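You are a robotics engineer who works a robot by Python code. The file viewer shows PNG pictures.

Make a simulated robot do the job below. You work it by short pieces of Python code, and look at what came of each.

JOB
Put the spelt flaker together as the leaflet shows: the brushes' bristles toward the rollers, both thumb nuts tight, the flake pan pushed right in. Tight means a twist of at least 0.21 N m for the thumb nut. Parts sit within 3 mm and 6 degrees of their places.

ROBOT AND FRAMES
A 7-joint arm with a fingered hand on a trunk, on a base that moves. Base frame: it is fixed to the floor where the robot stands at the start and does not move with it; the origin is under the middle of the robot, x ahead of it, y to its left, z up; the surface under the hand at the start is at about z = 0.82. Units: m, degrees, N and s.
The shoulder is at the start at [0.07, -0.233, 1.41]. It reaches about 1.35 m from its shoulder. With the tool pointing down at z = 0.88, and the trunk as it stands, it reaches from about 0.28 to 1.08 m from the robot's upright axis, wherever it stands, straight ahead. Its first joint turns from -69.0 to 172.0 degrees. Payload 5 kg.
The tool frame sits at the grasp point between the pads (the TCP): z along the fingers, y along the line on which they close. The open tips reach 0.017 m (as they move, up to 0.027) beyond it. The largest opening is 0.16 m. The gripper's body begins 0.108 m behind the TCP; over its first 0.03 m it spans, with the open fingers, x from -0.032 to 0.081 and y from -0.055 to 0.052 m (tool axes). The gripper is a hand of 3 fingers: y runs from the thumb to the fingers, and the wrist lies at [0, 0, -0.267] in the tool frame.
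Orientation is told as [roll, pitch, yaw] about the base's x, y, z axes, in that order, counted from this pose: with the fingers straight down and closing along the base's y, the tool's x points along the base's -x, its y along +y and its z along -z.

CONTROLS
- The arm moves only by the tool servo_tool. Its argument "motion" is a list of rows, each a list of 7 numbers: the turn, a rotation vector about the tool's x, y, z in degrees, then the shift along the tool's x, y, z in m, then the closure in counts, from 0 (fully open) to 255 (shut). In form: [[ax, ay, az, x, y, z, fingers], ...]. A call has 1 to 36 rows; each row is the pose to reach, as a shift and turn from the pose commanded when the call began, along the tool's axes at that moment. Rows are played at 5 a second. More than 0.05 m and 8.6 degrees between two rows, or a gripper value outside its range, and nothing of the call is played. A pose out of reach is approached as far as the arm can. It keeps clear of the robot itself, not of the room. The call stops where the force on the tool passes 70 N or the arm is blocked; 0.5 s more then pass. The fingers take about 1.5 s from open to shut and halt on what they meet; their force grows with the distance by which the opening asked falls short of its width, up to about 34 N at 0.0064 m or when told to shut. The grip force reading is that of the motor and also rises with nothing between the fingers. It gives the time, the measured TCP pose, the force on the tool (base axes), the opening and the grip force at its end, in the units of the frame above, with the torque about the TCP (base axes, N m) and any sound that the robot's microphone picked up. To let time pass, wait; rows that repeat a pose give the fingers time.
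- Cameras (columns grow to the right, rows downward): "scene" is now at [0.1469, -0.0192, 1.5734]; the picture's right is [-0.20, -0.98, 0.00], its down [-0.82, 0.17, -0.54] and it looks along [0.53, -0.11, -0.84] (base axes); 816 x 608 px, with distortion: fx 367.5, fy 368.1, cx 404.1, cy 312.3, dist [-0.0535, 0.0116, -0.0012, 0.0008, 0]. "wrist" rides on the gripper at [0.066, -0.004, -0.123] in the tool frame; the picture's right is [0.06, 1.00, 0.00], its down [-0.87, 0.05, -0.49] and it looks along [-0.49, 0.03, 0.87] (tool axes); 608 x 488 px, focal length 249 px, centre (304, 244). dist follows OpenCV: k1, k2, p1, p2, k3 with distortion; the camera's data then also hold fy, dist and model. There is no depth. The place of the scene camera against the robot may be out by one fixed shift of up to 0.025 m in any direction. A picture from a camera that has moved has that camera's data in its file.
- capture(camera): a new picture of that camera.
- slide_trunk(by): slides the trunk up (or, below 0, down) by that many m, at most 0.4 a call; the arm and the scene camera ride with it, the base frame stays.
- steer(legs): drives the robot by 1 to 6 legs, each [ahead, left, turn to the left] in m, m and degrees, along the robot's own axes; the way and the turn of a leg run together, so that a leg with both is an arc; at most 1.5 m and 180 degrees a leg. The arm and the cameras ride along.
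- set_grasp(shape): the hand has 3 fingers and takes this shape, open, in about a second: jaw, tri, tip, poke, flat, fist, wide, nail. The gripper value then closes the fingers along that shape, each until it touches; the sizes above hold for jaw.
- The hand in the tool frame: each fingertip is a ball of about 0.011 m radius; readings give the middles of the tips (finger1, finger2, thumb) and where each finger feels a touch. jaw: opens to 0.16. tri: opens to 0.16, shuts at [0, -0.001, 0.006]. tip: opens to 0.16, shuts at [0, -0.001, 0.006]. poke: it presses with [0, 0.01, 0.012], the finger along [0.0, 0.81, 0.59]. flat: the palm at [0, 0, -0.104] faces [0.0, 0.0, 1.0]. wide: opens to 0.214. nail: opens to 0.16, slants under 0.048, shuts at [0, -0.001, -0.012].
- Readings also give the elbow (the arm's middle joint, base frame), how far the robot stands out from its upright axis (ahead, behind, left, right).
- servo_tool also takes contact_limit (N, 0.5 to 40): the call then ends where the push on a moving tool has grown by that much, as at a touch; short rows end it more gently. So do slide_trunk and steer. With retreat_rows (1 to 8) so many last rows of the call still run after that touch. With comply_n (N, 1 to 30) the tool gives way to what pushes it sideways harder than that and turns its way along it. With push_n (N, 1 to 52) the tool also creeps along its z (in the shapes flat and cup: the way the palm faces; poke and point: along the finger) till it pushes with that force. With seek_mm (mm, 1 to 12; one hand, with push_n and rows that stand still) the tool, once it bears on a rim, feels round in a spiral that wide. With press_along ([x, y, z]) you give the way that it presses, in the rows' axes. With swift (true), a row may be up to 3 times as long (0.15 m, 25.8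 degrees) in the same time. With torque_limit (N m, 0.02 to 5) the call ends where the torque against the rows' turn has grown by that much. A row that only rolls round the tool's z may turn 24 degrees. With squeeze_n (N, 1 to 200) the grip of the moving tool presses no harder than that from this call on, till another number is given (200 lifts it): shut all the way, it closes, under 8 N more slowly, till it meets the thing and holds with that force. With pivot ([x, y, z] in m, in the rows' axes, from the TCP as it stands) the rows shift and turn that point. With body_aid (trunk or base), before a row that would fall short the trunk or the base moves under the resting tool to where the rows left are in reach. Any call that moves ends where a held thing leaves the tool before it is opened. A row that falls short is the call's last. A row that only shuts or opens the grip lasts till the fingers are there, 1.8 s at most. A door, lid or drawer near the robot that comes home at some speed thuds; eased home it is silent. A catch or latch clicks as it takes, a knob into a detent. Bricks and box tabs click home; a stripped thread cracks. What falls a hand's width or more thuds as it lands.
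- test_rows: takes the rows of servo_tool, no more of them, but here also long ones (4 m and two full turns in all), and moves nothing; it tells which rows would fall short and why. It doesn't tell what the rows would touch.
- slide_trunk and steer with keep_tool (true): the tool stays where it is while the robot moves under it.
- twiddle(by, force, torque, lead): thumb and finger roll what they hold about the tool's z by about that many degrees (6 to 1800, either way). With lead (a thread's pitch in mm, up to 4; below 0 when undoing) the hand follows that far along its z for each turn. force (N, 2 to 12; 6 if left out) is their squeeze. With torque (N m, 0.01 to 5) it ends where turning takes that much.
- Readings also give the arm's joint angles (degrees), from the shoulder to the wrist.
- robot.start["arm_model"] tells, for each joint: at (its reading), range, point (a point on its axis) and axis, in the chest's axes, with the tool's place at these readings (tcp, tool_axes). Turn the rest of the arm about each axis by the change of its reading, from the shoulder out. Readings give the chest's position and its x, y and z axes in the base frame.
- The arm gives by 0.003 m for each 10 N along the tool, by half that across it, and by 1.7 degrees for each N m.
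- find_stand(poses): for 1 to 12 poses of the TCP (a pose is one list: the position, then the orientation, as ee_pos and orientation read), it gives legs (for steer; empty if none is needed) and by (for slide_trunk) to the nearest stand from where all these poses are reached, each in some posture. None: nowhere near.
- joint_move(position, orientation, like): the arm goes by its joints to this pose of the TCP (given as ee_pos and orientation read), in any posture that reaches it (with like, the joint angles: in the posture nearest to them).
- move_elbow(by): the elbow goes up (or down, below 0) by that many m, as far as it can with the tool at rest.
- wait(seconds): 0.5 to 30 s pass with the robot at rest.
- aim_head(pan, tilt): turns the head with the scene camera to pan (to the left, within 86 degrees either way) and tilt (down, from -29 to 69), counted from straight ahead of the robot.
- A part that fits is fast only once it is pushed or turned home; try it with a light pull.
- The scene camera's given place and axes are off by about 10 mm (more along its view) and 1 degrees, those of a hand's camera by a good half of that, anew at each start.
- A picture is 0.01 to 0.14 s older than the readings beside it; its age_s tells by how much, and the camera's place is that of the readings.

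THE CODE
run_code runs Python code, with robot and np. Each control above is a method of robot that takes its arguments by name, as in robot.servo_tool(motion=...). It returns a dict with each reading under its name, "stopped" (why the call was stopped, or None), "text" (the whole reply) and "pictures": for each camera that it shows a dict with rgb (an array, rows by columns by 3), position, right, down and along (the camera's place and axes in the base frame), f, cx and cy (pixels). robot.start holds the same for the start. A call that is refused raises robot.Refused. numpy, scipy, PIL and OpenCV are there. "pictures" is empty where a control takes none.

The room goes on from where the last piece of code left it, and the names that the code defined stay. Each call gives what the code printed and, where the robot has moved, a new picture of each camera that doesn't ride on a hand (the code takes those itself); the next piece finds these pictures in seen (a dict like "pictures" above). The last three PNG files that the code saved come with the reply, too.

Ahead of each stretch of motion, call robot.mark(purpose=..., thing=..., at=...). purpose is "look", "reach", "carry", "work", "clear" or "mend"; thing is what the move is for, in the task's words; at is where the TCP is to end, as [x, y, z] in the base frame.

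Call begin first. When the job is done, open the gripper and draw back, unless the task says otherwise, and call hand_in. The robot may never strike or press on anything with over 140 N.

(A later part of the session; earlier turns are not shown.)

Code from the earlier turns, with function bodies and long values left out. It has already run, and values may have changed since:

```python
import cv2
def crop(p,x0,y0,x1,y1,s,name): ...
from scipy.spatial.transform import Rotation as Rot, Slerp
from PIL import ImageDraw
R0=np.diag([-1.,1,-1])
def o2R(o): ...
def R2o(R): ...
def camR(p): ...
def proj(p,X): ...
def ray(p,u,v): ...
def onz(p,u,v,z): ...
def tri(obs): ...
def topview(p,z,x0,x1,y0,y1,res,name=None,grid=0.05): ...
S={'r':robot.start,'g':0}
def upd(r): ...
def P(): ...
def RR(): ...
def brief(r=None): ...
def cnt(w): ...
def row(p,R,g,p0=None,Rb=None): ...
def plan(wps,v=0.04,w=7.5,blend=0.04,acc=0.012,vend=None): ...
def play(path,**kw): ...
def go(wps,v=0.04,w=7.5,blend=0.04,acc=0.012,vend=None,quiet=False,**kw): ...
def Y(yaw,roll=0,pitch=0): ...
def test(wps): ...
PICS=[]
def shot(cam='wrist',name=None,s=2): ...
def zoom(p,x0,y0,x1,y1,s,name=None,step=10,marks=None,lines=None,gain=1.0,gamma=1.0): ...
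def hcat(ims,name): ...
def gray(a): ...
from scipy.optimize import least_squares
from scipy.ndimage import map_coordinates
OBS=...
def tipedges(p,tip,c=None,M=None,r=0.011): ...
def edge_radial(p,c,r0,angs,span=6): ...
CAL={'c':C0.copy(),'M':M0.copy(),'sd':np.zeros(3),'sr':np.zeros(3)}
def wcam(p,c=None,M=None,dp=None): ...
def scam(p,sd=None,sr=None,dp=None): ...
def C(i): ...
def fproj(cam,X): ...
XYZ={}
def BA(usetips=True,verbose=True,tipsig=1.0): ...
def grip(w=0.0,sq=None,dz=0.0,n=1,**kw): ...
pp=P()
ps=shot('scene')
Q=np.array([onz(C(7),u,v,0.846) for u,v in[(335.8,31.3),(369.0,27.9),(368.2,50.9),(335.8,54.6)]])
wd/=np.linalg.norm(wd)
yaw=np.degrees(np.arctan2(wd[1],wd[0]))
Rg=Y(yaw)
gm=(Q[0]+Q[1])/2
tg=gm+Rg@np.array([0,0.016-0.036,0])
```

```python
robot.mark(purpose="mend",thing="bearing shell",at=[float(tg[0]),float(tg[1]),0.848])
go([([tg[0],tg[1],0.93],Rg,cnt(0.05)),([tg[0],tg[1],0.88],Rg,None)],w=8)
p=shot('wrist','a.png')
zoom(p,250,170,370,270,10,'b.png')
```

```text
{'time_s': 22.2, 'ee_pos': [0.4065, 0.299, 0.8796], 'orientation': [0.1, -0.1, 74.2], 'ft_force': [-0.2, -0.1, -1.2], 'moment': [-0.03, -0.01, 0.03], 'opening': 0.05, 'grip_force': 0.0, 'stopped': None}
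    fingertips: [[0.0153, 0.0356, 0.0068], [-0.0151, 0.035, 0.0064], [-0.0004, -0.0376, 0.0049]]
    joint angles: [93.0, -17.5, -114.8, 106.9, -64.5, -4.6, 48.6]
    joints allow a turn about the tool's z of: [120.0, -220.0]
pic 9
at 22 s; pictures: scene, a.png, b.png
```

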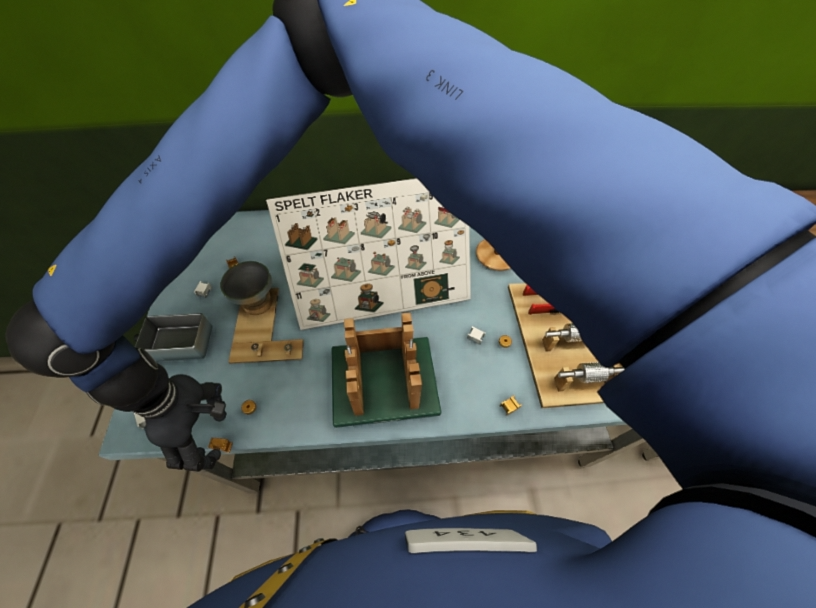

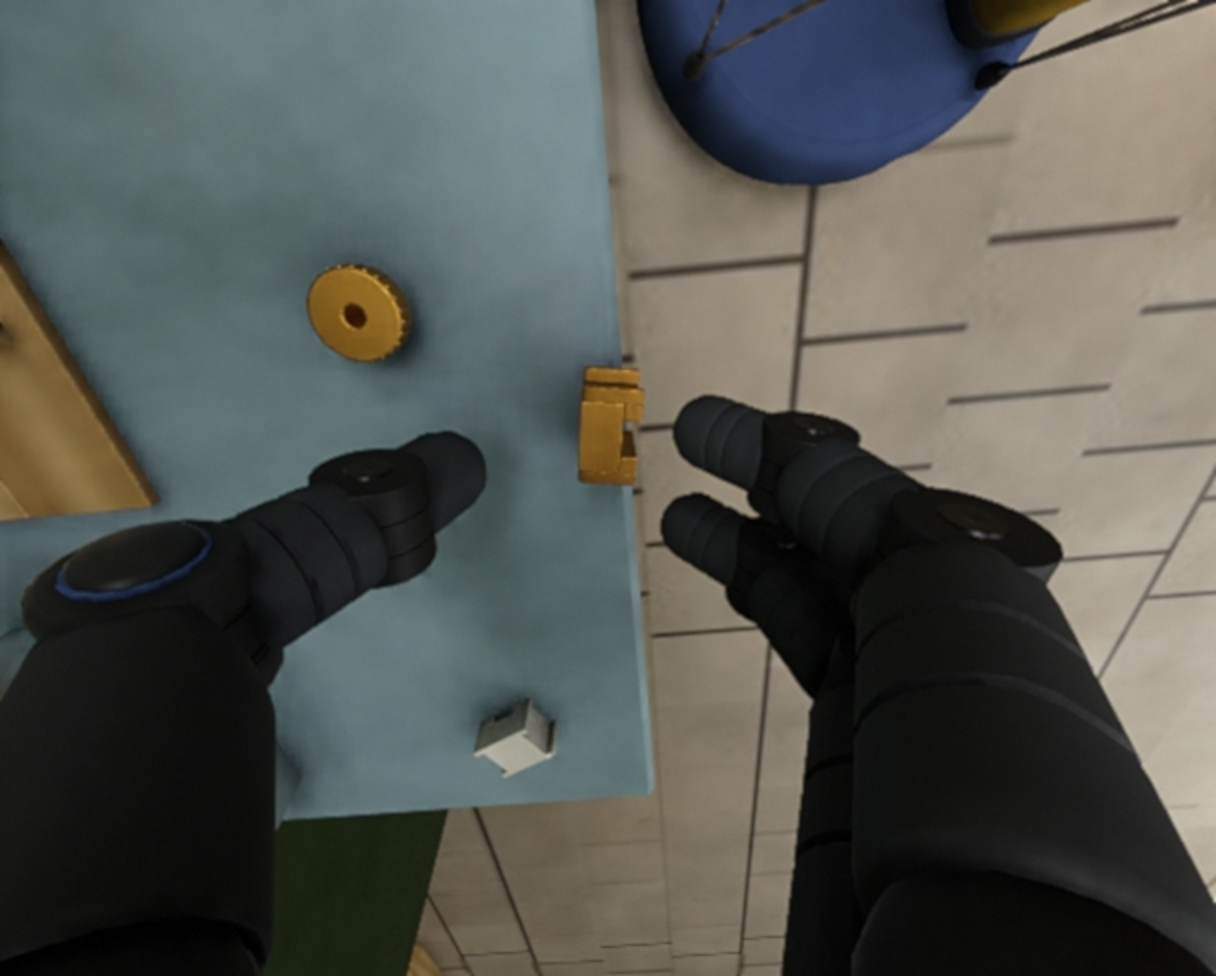

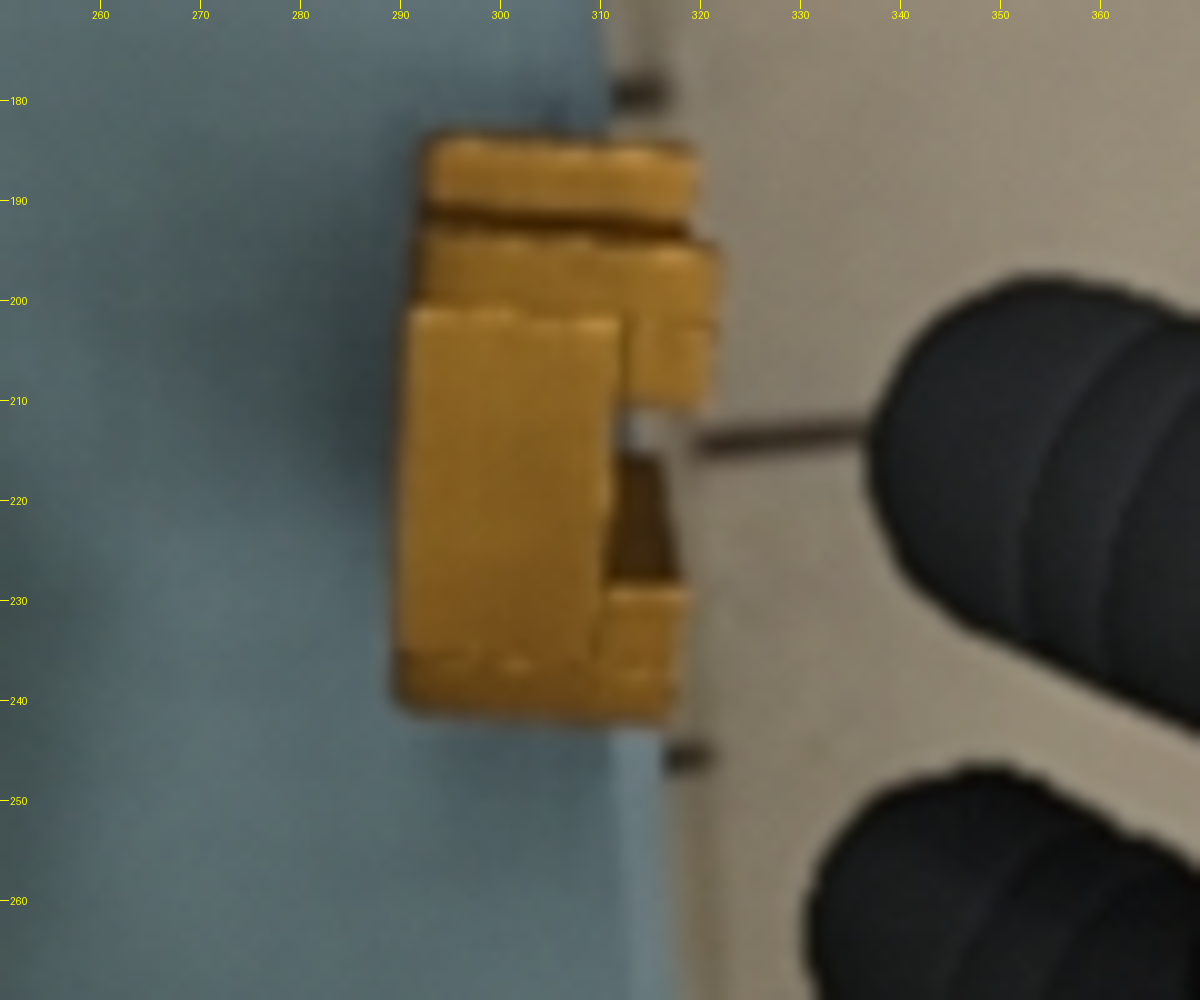

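```python
OBS['f1']=[(7,335.8,31.3),(9,322.2,194.3)];OBS['f2']=[(7,369.0,27.9),(9,317.3,243.0)];OBS['f3']=[(7,368.2,50.9),(9,289.2,241.3)];OBS['f4']=[(7,335.8,54.6),(9,291.0,193.0)]
def blobc(p,u,v,r,dark=True):
    g=gray(p['rgb']); yy,xx=np.mgrid[0:g.shape[0],0:g.shape[1]]; m=(xx+.5-u)**2+(yy+.5-v)**2<r*r
    a=g[m]; w=(np.percentile(a,75)-a) if dark else (a-np.percentile(a,25)); w=np.clip(w-0.3*w.max(),0,0.4*w.max())
    return float((w*(xx[m]+.5)).sum()/w.sum()),float((w*(yy[m]+.5)).sum()/w.sum())
OBS['nutL']+=[(7,*blobc(PICS[7],324.7,128.2,6)),(9,*blobc(PICS[9],177.5,158,11))]
for k in('cap1a','cap1b','cap1c','sh1'): OBS.pop(k)
BA()
Q=np.array([XYZ[k] for k in('f1','f2','f3','f4')]);print((Q-P())@RR())
```

```text
c [ 0.0657  0.0016 -0.1179] +- [0.0007 0.0007 0.0009] rot [-0.093  -0.724  -0.2358] +- [0.1572 0.2464 0.162 ] tip r 0.011 cost 24.8
scene [-0. -0. -0.] [ 0. -0. -0.]
bA [0.5619 0.1346 0.8262] [0.9 1.6 1.6] [np.float64(0.1), np.float64(0.2), np.float64(0.1)]
bB [0.5815 0.2978 0.8258] [0.7 1.1 1.5] [np.float64(0.3), np.float64(0.3), np.float64(0.0), np.float64(0.1)]
bC [0.6099 0.13   0.8282] [0.9 1.7 1.6] [np.float64(0.2), np.float64(0.2), np.float64(0.2), np.float64(0.3)]
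bD [0.6207 0.2026 0.8265] [0.8 1.6 1.5] [np.float64(0.2), np.float64(0.3), np.float64(0.3), np.float64(0.2)]
w1 [0.5891 0.162  0.8366] [0.8 1.5 1.5] [np.float64(0.1), np.float64(0.0), np.float64(0.1), np.float64(0.1)]
w2 [0.61   0.2381 0.8278] [0.8 1.4 1.4] [np.float64(0.4), np.float64(0.3), np.float64(0.1), np.float64(0.1)]
nutL [0.466  0.248  0.8379] [0.6 0.5 1.6] [np.float64(0.3), np.float64(0.2), np.float64(0.4), np.float64(0.3)]
leafBL [0.6375 0.1347 0.8266] [1.1 1.9 1.9] [np.float64(0.2), np.float64(0.6), np.float64(0.3)]
s1tl [0.4948 0.3727 0.8354] [0.4 0.9 2.6] [np.float64(0.3), np.float64(0.3), np.float64(0.1)]
s1tr [0.5148 0.3891 0.8371] [0.8 0.6 2.7] [np.float64(0.0), np.float64(0.2), np.float64(0.2)]
s1bl [0.516  0.3455 0.8381] [0.6 1.  2. ] [np.float64(0.0), np.float64(0.1), np.float64(0.1)]
s1br [0.5359 0.3614 0.8387] [0.8 0.9 2. ] [np.float64(0.1), np.float64(0.2), np.float64(0.2)]
f1 [0.3836 0.2867 0.8475] [0.5 1.2 3.8] [np.float64(0.4), np.float64(0.3)]
f2 [0.3932 0.3192 0.8491] [0.5 1.3 2.6] [np.float64(0.1), np.float64(0.1)]
f3 [0.4114 0.3137 0.8493] [0.5 1.2 2.5] [np.float64(0.2), np.float64(0.2)]
f4 [0.4021 0.2805 0.8512] [0.5 0.9 3.1] [np.float64(0.0), np.float64(0.0)]
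0 [-0.2  0.2 -0. ] [ 0.12  0.12 -0.03]
2 [-0.  -0.1 -0. ] [-0.03  0.02 -0.12]
3 [-0.4 -0.1 -0. ] [-0.02  0.03  0.08]
4 [ 0.8 -0.2  0.2] [-0.02 -0.02  0.07]
5 [ 0.1  0.5 -0.2] [0.   0.01 0.  ]
7 [ 0.3 -0.1 -0.1] [-0.04 -0.12 -0.01]
9 [-0.3 -0.1  0.2] [-0.01  0.01 -0.04]
[[ 0.0181  0.0186  0.0321]
 [-0.0157  0.0183  0.0306]
 [-0.0154 -0.0008  0.0303]
 [ 0.019  -0.0009  0.0283]]
at 22 s; pictures: none, as the robot has not moved
```

```python
ZT=0.8215
Rg=Y(74.5); piv=P()+RR()@np.array([0.0015,-0.001,0]); piv[2]=ZT
sdir=-Rg[:,1]
def tcp_for(s,h): return piv+sdir*(s+0.0353)+np.array([0,0,h+0.0066])
w=[(tcp_for(-0.0365,0.021),Rg,None)]
go(w,v=0.015,acc=0.008)
w=[(tcp_for(-0.0305,0.021),Rg,None)]
for th in np.arange(5,56,5):
    hc=0.021-0.003*th/55; t=np.radians(th)
    w.append((tcp_for(-0.0305*np.cos(t)+hc*np.sin(t),0.0305*np.sin(t)+hc*np.cos(t)),Rg,None))
go(w,v=0.0025,acc=0.0025,blend=0.002,contact_limit=8)
p=shot('wrist','a.png')
```

```text
{'time_s': 23.3, 'ee_pos': [0.4069, 0.2975, 0.8496], 'orientation': [0.1, 0.0, 74.2], 'ft_force': [-0.4, -1.1, -0.7], 'moment': [0.04, 0.03, -0.02], 'opening': 0.05, 'grip_force': 0.0, 'stopped': None}
    fingertips: [[0.0153, 0.0356, 0.0068], [-0.0151, 0.035, 0.0064], [-0.0004, -0.0376, 0.0049]]
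    joint angles: [87.8, -16.5, -114.9, 104.8, -67.0, -8.2, 46.0]
    joints allow a turn about the tool's z of: [130.0, -220.0]
{'time_s': 26.5, 'ee_pos': [0.4366, 0.2879, 0.8632], 'orientation': [0.2, -0.1, 74.6], 'ft_force': [-0.2, -0.1, 0.6], 'moment': [0.01, 0.02, -0.02], 'opening': 0.0502, 'grip_force': 0.2, 'stopped': None}
    fingertips: [[0.0153, 0.0356, 0.0068], [-0.0149, 0.0356, 0.0064], [-0.0004, -0.0376, 0.0049]]
    joint angles: [89.2, -14.2, -114.1, 104.5, -66.9, -6.6, 42.8]
    joints allow a turn about the tool's z of: [130.0, -220.0]
pic 10
at 26 s; pictures: scene, a.png
```

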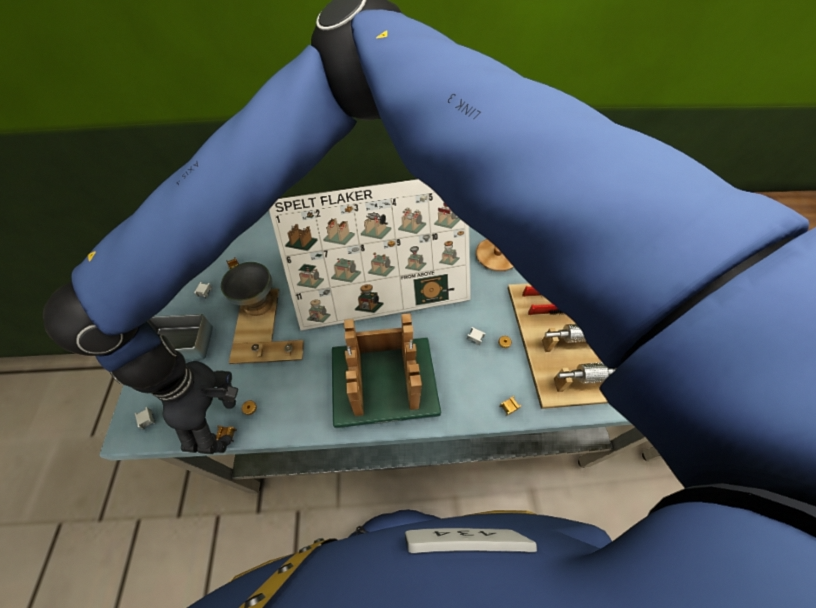

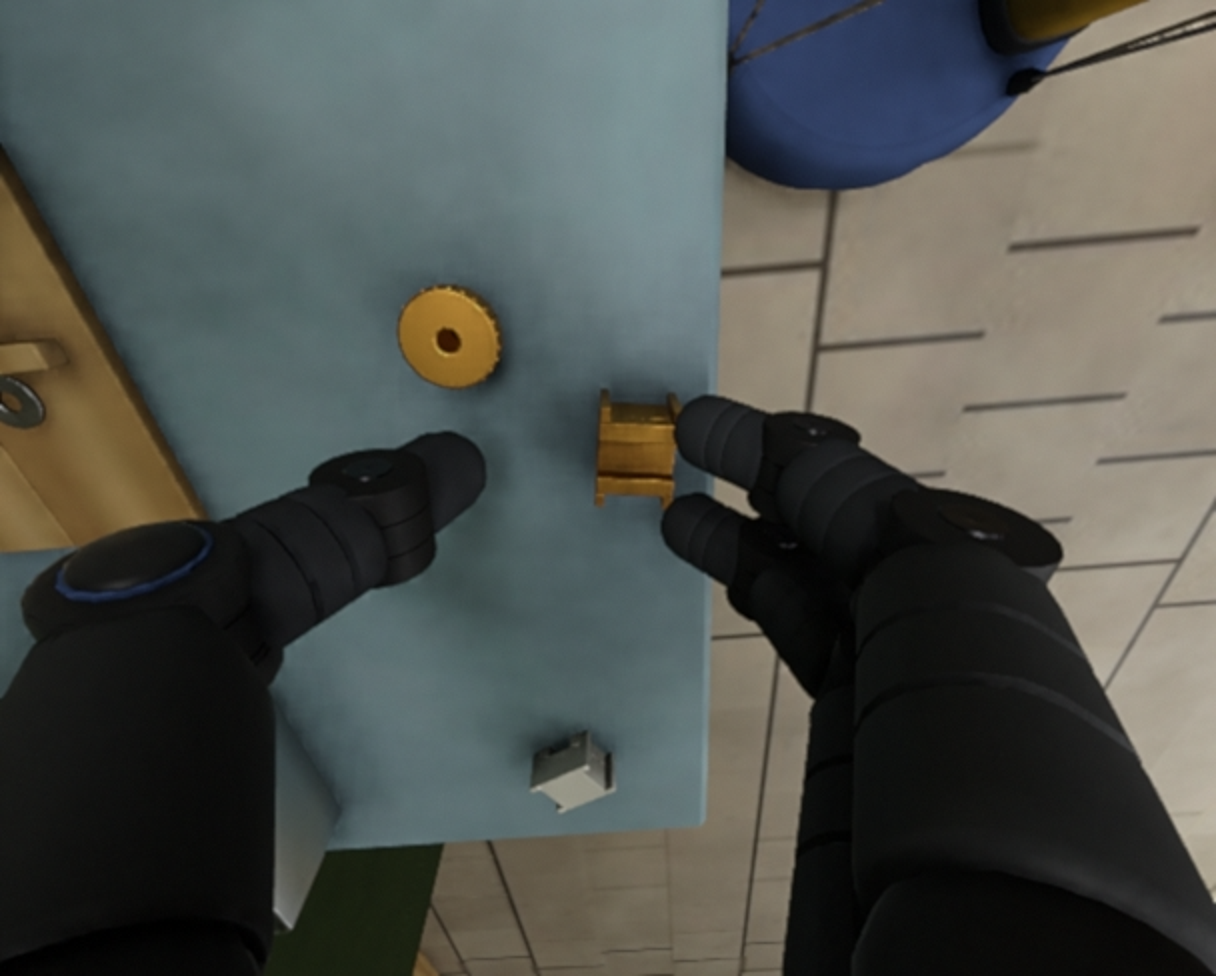

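```python
def bx(x0,x1,y0,y1,z0,z1): return np.array([[min(x0,x1),min(y0,y1),min(z0,z1)],[max(x0,x1),max(y0,y1),max(z0,z1)]])*0.001
def inside(B,X):
    return ((X[:,None,:]>B[None,:,0])&(X[:,None,:]<B[None,:,1])).all(2).any(1)
def edge_samples(B,step=0.0015):
    """returns (box idx, 3 fractions), direction"""
    K=[];F=[];D=[]
    for k,b in enumerate(B):
        for ax in range(3):
            o=[a for a in range(3) if a!=ax]; L=b[1,ax]-b[0,ax]; n=max(1,int(round(L/step)))
            for f0 in(0,1):
                for f1 in(0,1):
                    f=np.zeros((n,3)); f[:,ax]=(np.arange(n)+.5)/n; f[:,o[0]]=f0; f[:,o[1]]=f1
                    X=b[0]+f*(b[1]-b[0]); occ=0
                    for s0 in(-1,1):
                        for s1 in(-1,1):
                            e=np.zeros(3); e[o[0]]=s0*2e-5; e[o[1]]=s1*2e-5; occ=occ+inside(B,X+e).astype(int)
                    m=(occ==1)|(occ==3)
                    K+= [k]*m.sum(); F.append(f[m]); D+=[np.eye(3)[ax]]*m.sum()
    return np.array(K),np.vstack(F),np.array(D)
def spts(B,K,F): return B[K,0]+F*(B[K,1]-B[K,0])
def visible(B,X,o):
    d=o-X; d/=np.linalg.norm(d,axis=1)[:,None]; d=np.where(abs(d)<1e-9,1e-9,d)
    t0=(B[None,:,0]+1e-5-X[:,None])/d[:,None]; t1=(B[None,:,1]-1e-5-X[:,None])/d[:,None]
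    a=np.minimum(t0,t1).max(2); b=np.maximum(t0,t1).min(2)
    return ~((b>np.maximum(a,1e-4))).any(1)
def handmask(p):
    a=cv2.GaussianBlur(p['rgb'],(0,0),1.0).astype(int); mx=a.max(2); mn=a.min(2)
    m=((mx<70)&(mx-mn<14)).astype(np.uint8)
    m=cv2.morphologyEx(m,cv2.MORPH_OPEN,np.ones((9,9),np.uint8))
    n,lab=cv2.connectedComponents(m); keep=set(lab[-3])-{0}
    return cv2.dilate(np.isin(lab,list(keep)).astype(np.uint8),np.ones((5,5),np.uint8))>0
def rz(a): return Rot.from_euler('z',a,degrees=True).as_matrix()
def toolcam(i):
    p=PICS[i]; M=CAL['M']; return {'position':CAL['c'],'right':M[0],'down':M[1],'along':M[2],'f':p['f'],'cx':304,'cy':244,'rgb':p['rgb']}
def efit(model,x0,sig,cams,spans=(6,4,2.5,1.5,1.5),step=0.0015,name=None,thr=1.5,mask=True,pad=14,zs=None):
    """model(x)->(boxes,t,R); sig: prior sd per parameter (0 = fixed)"""
    x=np.array(x0,float); x0=x.copy(); sig=np.array(sig,float); fr=sig>0
    K,F,D=edge_samples(model(x)[0],step)
    ims=[np.stack([cv2.GaussianBlur(np.sqrt(c['rgb'][...,k].astype(np.float32))*16,(0,0),0.7) for k in range(3)]) for c in cams]
    ms=[handmask(c) if mask and 'dist' not in c else np.zeros(c['rgb'].shape[:2],bool) for c in cams]
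    for sp in spans:
        B,t,R=model(x); Xl=spts(B,K,F); T=[]
        for c,im,m in zip(cams,ims,ms):
            vis=visible(B,Xl,R.T@(c['position']-t)); Xw=Xl@R.T+t
            uv=proj(c,Xw); dv=proj(c,Xw+1e-4*D@R.T)-uv; ln=np.linalg.norm(dv,axis=1); n=np.c_[-dv[:,1],dv[:,0]]/ln[:,None]
            H,W=m.shape; ok=vis&(uv[:,0]>3)&(uv[:,0]<W-3)&(uv[:,1]>3)&(uv[:,1]<H-3)&(ln>0.25*np.median(ln))&((Xw-c['position'])@c['along']>0.02)
            idx=np.where(ok)[0]; idx=idx[~m[uv[idx,1].astype(int),uv[idx,0].astype(int)]]
            s=np.arange(-sp-0.25,sp+0.3,0.25); pr=0
            for tt in(-0.7,0,0.7):
                q=uv[idx,None]+s[None,:,None]*n[idx,None]+tt*(dv[idx]/ln[idx,None])[:,None]
                pr=pr+np.stack([map_coordinates(ch,[q[...,1]-.5,q[...,0]-.5],order=1,mode='nearest') for ch in im])/3
            g=np.linalg.norm(np.gradient(pr,axis=2),axis=0)*4/1.73
            g=cv2.GaussianBlur(g.astype(np.float32),(5,1),1.0) if len(idx) else g
            gw=g*np.exp(-0.5*(s/sp/0.9)**2); pk=np.zeros_like(g,bool); pk[:,1:-1]=(g[:,1:-1]>=g[:,2:])&(g[:,1:-1]>=g[:,:-2])
            j=np.argmax(gw*pk,1); a=np.arange(len(idx)); good=pk[a,j]&(g[a,j]>thr)
            jj=np.clip(j,1,len(s)-2); den=g[a,jj-1]-2*g[a,jj]+g[a,jj+1]; off=s[jj]+0.25*np.clip(0.5*(g[a,jj-1]-g[a,jj+1])/np.where(abs(den)<1e-6,1,den),-1,1)
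            T.append((idx[good],(uv[idx]+off[:,None]*n[idx])[good],n[idx][good],np.sqrt(np.minimum(g[a,j],12)/12)[good],idx))
        def res(z):
            y=x0.copy(); y[fr]=x0[fr]+z*sig[fr]; B,t,R=model(y); Xw=spts(B,K,F)@R.T+t
            e=[((proj(c,Xw[i])-q)*n).sum(1)*w/0.5 for c,(i,q,n,w,_) in zip(cams,T) if len(i)]
            return np.concatenate(e+[z])
        sol=least_squares(res,(x[fr]-x0[fr])/sig[fr],loss='cauchy',f_scale=max(1,sp/2),diff_step=None); x[fr]=x0[fr]+sol.x*sig[fr]
    e=sol.fun[:-fr.sum()]*0.5
    print('fit',x,'n',[(len(t_[0]),len(t_[4])) for t_ in T],'med',np.median(abs(e)).round(2))
    if name:
        B,t,R=model(x); Xw=spts(B,K,F)@R.T+t; out=[]
        for c,t_ in zip(cams,T):
            uv=proj(c,Xw[t_[4]]); lo=np.floor(uv.min(0)-pad).astype(int); hi=np.ceil(uv.max(0)+pad).astype(int)
            s=zs or min(12,min(1500/len(cams),900)/max(hi-lo)); im=zoom(c,lo[0],lo[1],hi[0],hi[1],s,step=20,gamma=0.8); d=ImageDraw.Draw(im)
            for u,v in (uv-lo)*s: d.ellipse([u-1,v-1,u+1,v+1],fill=(255,0,255))
            out.append(im)
        hcat(out,name)
    return x
def shellB(L=24.8,W=24.8,We=34.6,H=19.3,G=12.6,Hg=13.3,E=3.0):
    B=[bx(-W/2,W/2,-L/2,L/2,0,Hg)]
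    for s in(-1,1):
        B.append(bx(s*G/2,s*W/2,-L/2,L/2,Hg,H))
        for q in(-1,1): B.append(bx(s*W/2,s*We/2,q*(L/2-E),q*L/2,0,H))
    return np.array(B)
x=efit(lambda x:(shellB(*x[4:]),x[:3],rz(x[3])),[0.5151,0.3675,0.8215,-52,24.8,24.8,34.6,19.3,12.6,13.3,3],[.003,.003,.003,3,1,1,1,2,1,2,.5],[C(3),C(4),C(5)],name='a.png')
x=efit(lambda x:(shellB(*x[4:]),x[:3],Rot.from_euler('xz',[-90,x[3]],degrees=True).as_matrix()),[0.4067,0.297,0.834,74.5,24.8,24.8,34.6,19.3,12.6,13.3,3],[.003,.003,.003,3,1,1,1,2,1,2,.5],[C(7),C(9)],name='b.png')
```

```text
fit [  0.5156   0.3672   0.8185 -52.7047  25.0915  25.5135  35.1237  18.9576
  12.6603  18.8188   2.5487] n [(202, 202), (256, 269), (254, 264)] med 0.26
fit [ 0.4067  0.2966  0.8411 73.3407 15.5345 26.1763 35.2679 18.9493 13.578
 13.4965  0.3811] n [(148, 198), (164, 177)] med 0.25
at 26 s; pictures: a.png, b.png
```

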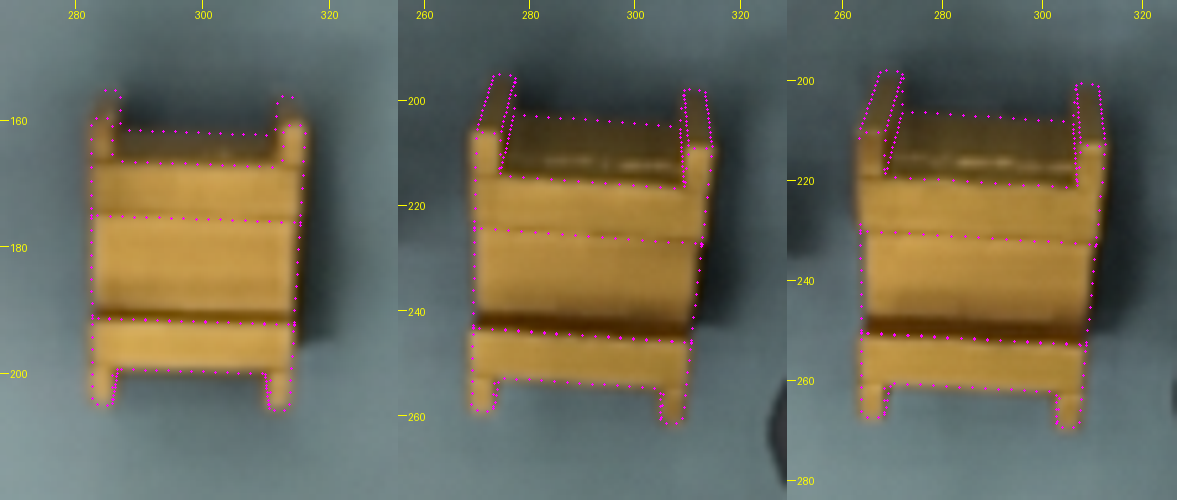

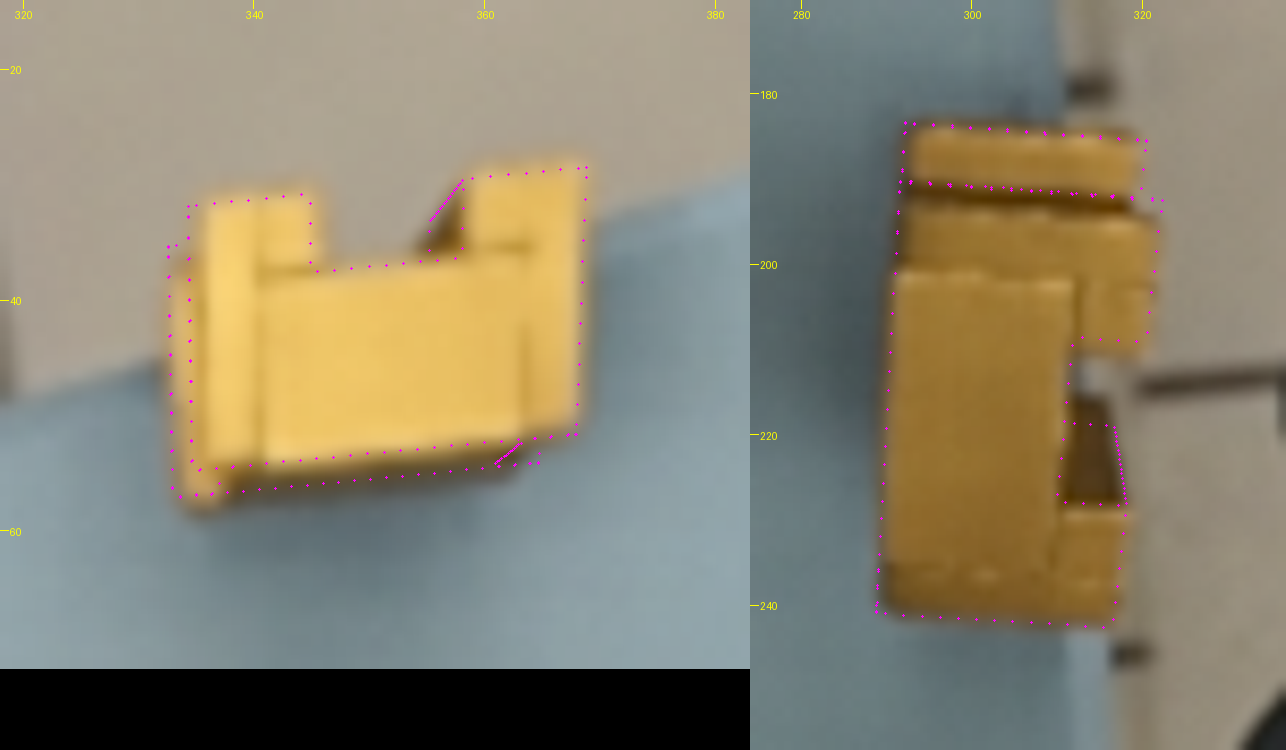

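```python
ZT=0.8205
SH=shellB(25,25,35,19,12.8,13,2.9)
def fitpart(B,xy,yaw,cams,z=None,sz=0.001,name='a.png',spans=(6,4,2.5,1.5,1.5),**kw):
    return efit(lambda x:(B,x[:3],rz(x[3])),[xy[0],xy[1],ZT if z is None else z,yaw],[.005,.005,sz,6],cams,name=name,spans=spans,**kw)
c0=onz(C(10),318,229,ZT+0.019); print(c0)
x=fitpart(SH,c0,74.5,[C(10)],sz=0)
print(RR().T@(x[:3]-P()))
```

```text
[0.4208 0.2943 0.8395]
fit [ 0.4205  0.2955  0.8205 75.1455] n [(232, 251)] med 0.28
[-0.0029  0.0174  0.0428]
at 26 s; pictures: a.png
```

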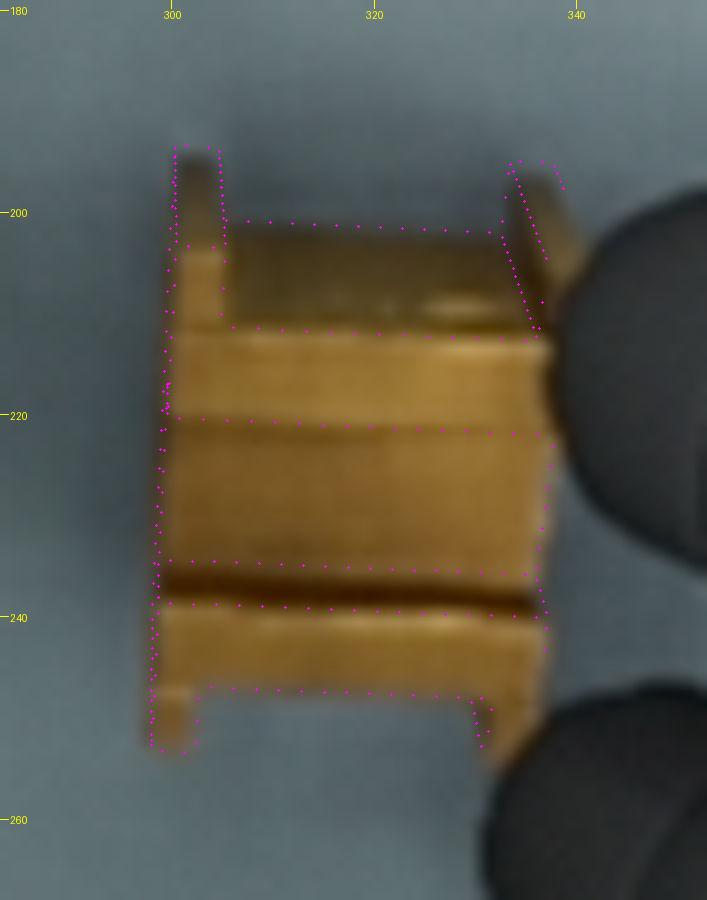

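```python
Rg=Y(x[3]); tg=x[:3]+Rg@np.array([0,0.001,0])
go([([tg[0],tg[1],0.858],Rg,cnt(0.042)),([tg[0],tg[1],0.8395],Rg,None)],v=0.01,acc=0.006,blend=0.01)
p=shot('wrist')
x2=fitpart(SH,x[:2],x[3],[C(11)],sz=0)
print(RR().T@(x2[:3]-P()))
```

```text
{'time_s': 27.9, 'ee_pos': [0.4206, 0.2952, 0.8393], 'orientation': [-0.2, 0.4, 75.2], 'ft_force': [0.2, 0.2, 0.6], 'moment': [-0.01, -0.01, -0.02], 'opening': 0.0406, 'grip_force': 0.1, 'stopped': None}
    fingertips: [[0.0157, 0.031, 0.0057], [-0.0143, 0.0304, 0.0066], [-0.0002, -0.0315, 0.0049]]
    joint angles: [87.3, -16.2, -115.6, 103.1, -66.9, -8.1, 43.1]
    joints allow a turn about the tool's z of: [130.0, -220.0]
pic 11
fit [ 0.4206  0.2951  0.8205 75.0348] n [(225, 244)] med 0.29
[-0.0001  0.      0.0188]
at 28 s; pictures: scene, a.png
```

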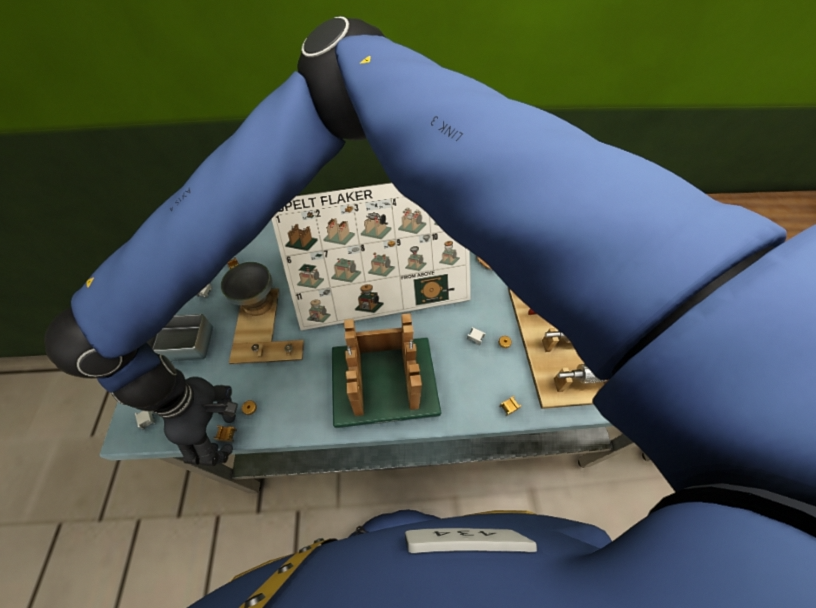

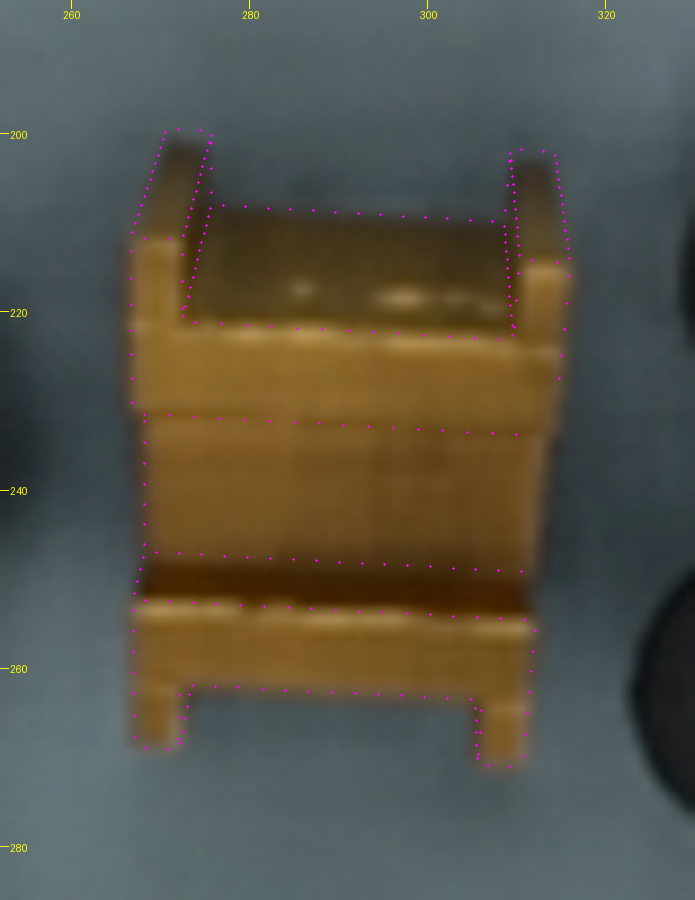

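```python
r=grip(0,10,n=3)
p=shot('wrist')
def inhand(B,i,x0=(0,0,0.0188,0,0,0),name='a.png',sig=(.002,.002,.002,5,5,5),**kw):
    # pose in tool frame; model z up = -tool z
    return efit(lambda x:(B,x[:3],Rot.from_rotvec(x[3:],degrees=True).as_matrix()@R0),x0,sig,[toolcam(i)],name=name,**kw)
h=inhand(SH,12,pad=30)
```

```text
{'time_s': 29.6, 'ee_pos': [0.4206, 0.2951, 0.8392], 'orientation': [-0.2, 0.4, 75.2], 'ft_force': [0.8, 0.1, -0.4], 'moment': [0.03, -0.04, 0.0], 'opening': 0.0216, 'grip_force': 10.6, 'stopped': None}
    mean force: [-0.11, -0.09, 0.17]
    fingertips: [[0.0146, 0.0213, 0.006], [-0.0148, 0.0214, 0.007], [0.0005, -0.0216, 0.0042]]
    touch: [[0.0149, 0.012, 0.0054], [-0.0151, 0.0123, 0.006], [-0.0002, -0.013, 0.0047]]
    joint angles: [87.3, -16.2, -115.6, 103.1, -66.8, -8.1, 43.2]
    joints allow a turn about the tool's z of: [130.0, -220.0]
pic 12
fit [-0.0004 -0.0009  0.0186  0.3638 -1.3706  0.7592] n [(174, 193)] med 0.28
at 30 s; pictures: scene, a.png
```

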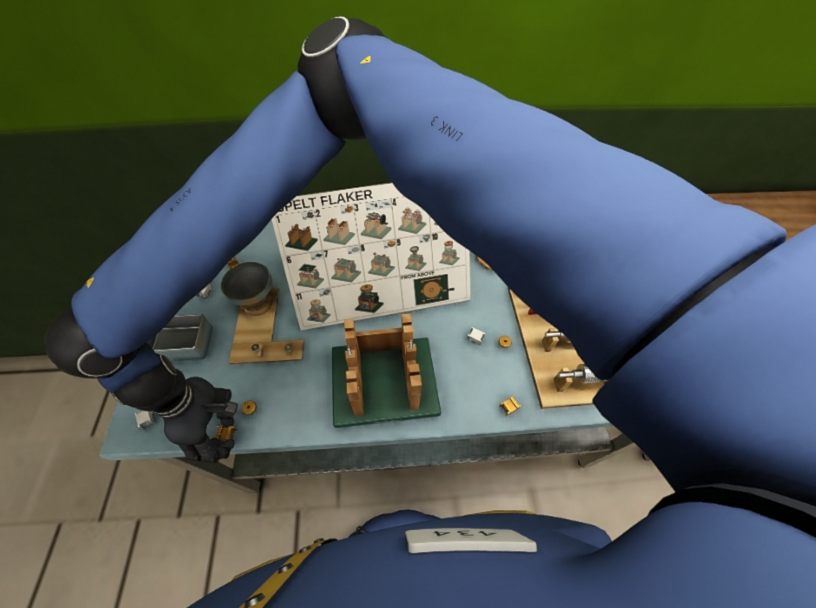

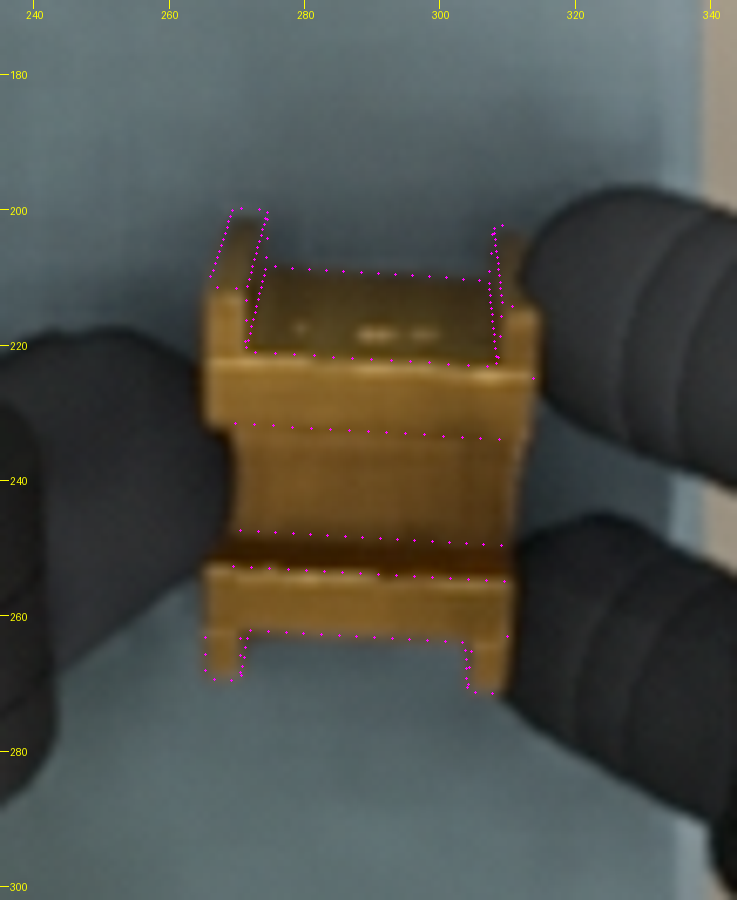

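```python
robot.mark(purpose="carry",thing="bearing shell",at=[0.49,0.02,0.95])
pp=P()
go([(pp+[0.002,0,0.015],None,None),(pp+[0.02,-0.01,0.045],None,None)],v=0.015,acc=0.005,blend=0.02)
p=shot('wrist')
h=inhand(SH,13,pad=30)
```

```text
{'time_s': 31.3, 'ee_pos': [0.4403, 0.286, 0.8854], 'orientation': [-0.2, 0.4, 75.2], 'ft_force': [0.4, 0.4, -1.4], 'moment': [-0.03, -0.03, -0.02], 'opening': 0.0216, 'grip_force': 10.1, 'stopped': None}
    fingertips: [[0.0146, 0.0213, 0.006], [-0.0148, 0.0214, 0.007], [0.0005, -0.0216, 0.0042]]
    touch: [[0.0143, 0.0125, 0.0066], [-0.0155, 0.0115, 0.0052], [-0.0005, -0.0132, 0.005]]
    joint angles: [91.6, -14.1, -112.6, 105.8, -67.9, -4.7, 43.5]
    joints allow a turn about the tool's z of: [130.0, -220.0]
pic 13
fit [-0.0008 -0.0011  0.0194  0.3794 -1.1923  0.7908] n [(209, 217)] med 0.3
at 31 s; pictures: scene, a.png
```

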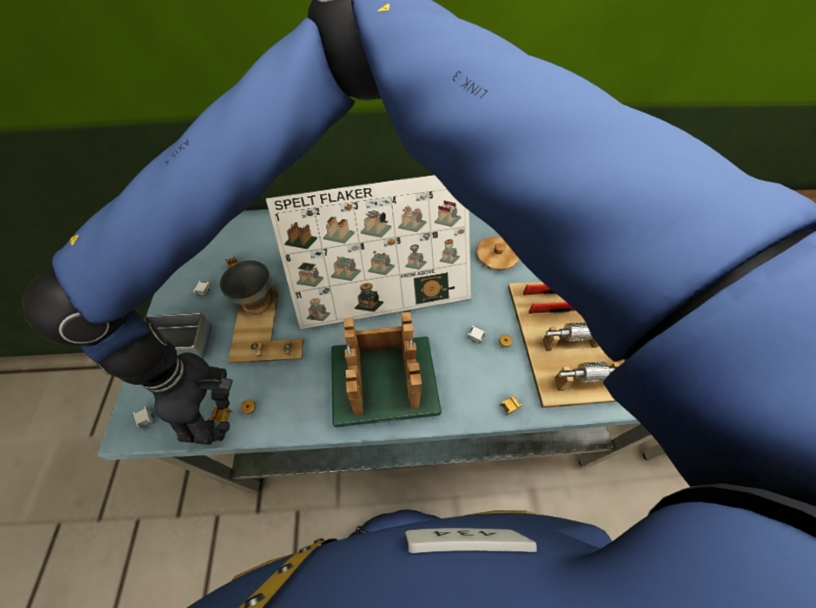

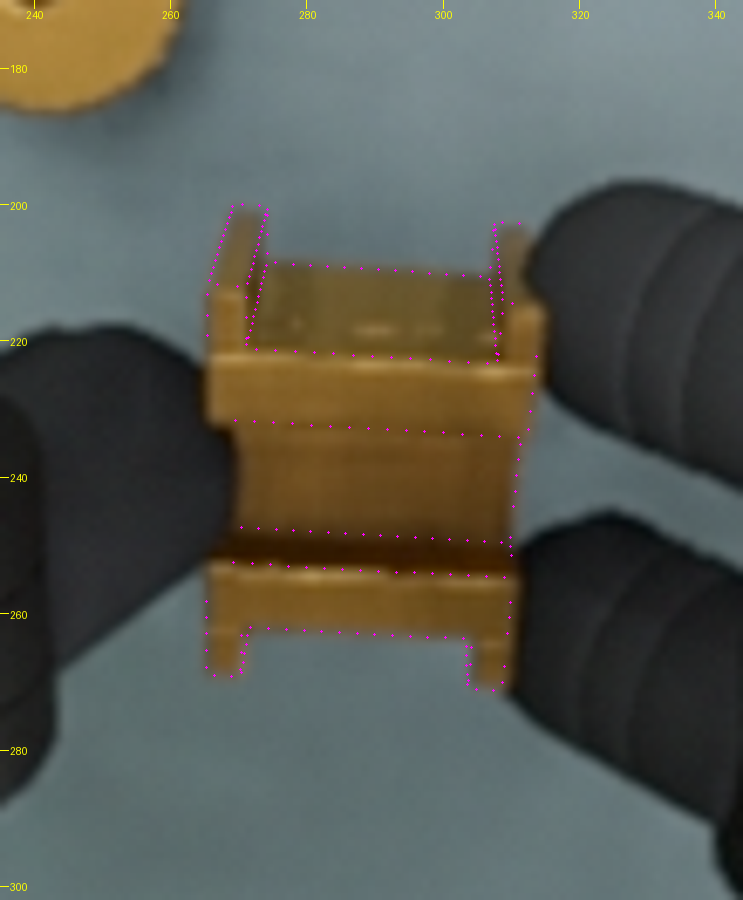

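```python
zoom(PICS[7],0,110,240,340,5,'a.png',gamma=0.8)
zoom(PICS[1],325,305,445,430,9,'b.png',gamma=0.8)
```

```text
at 31 s; pictures: a.png, b.png
```

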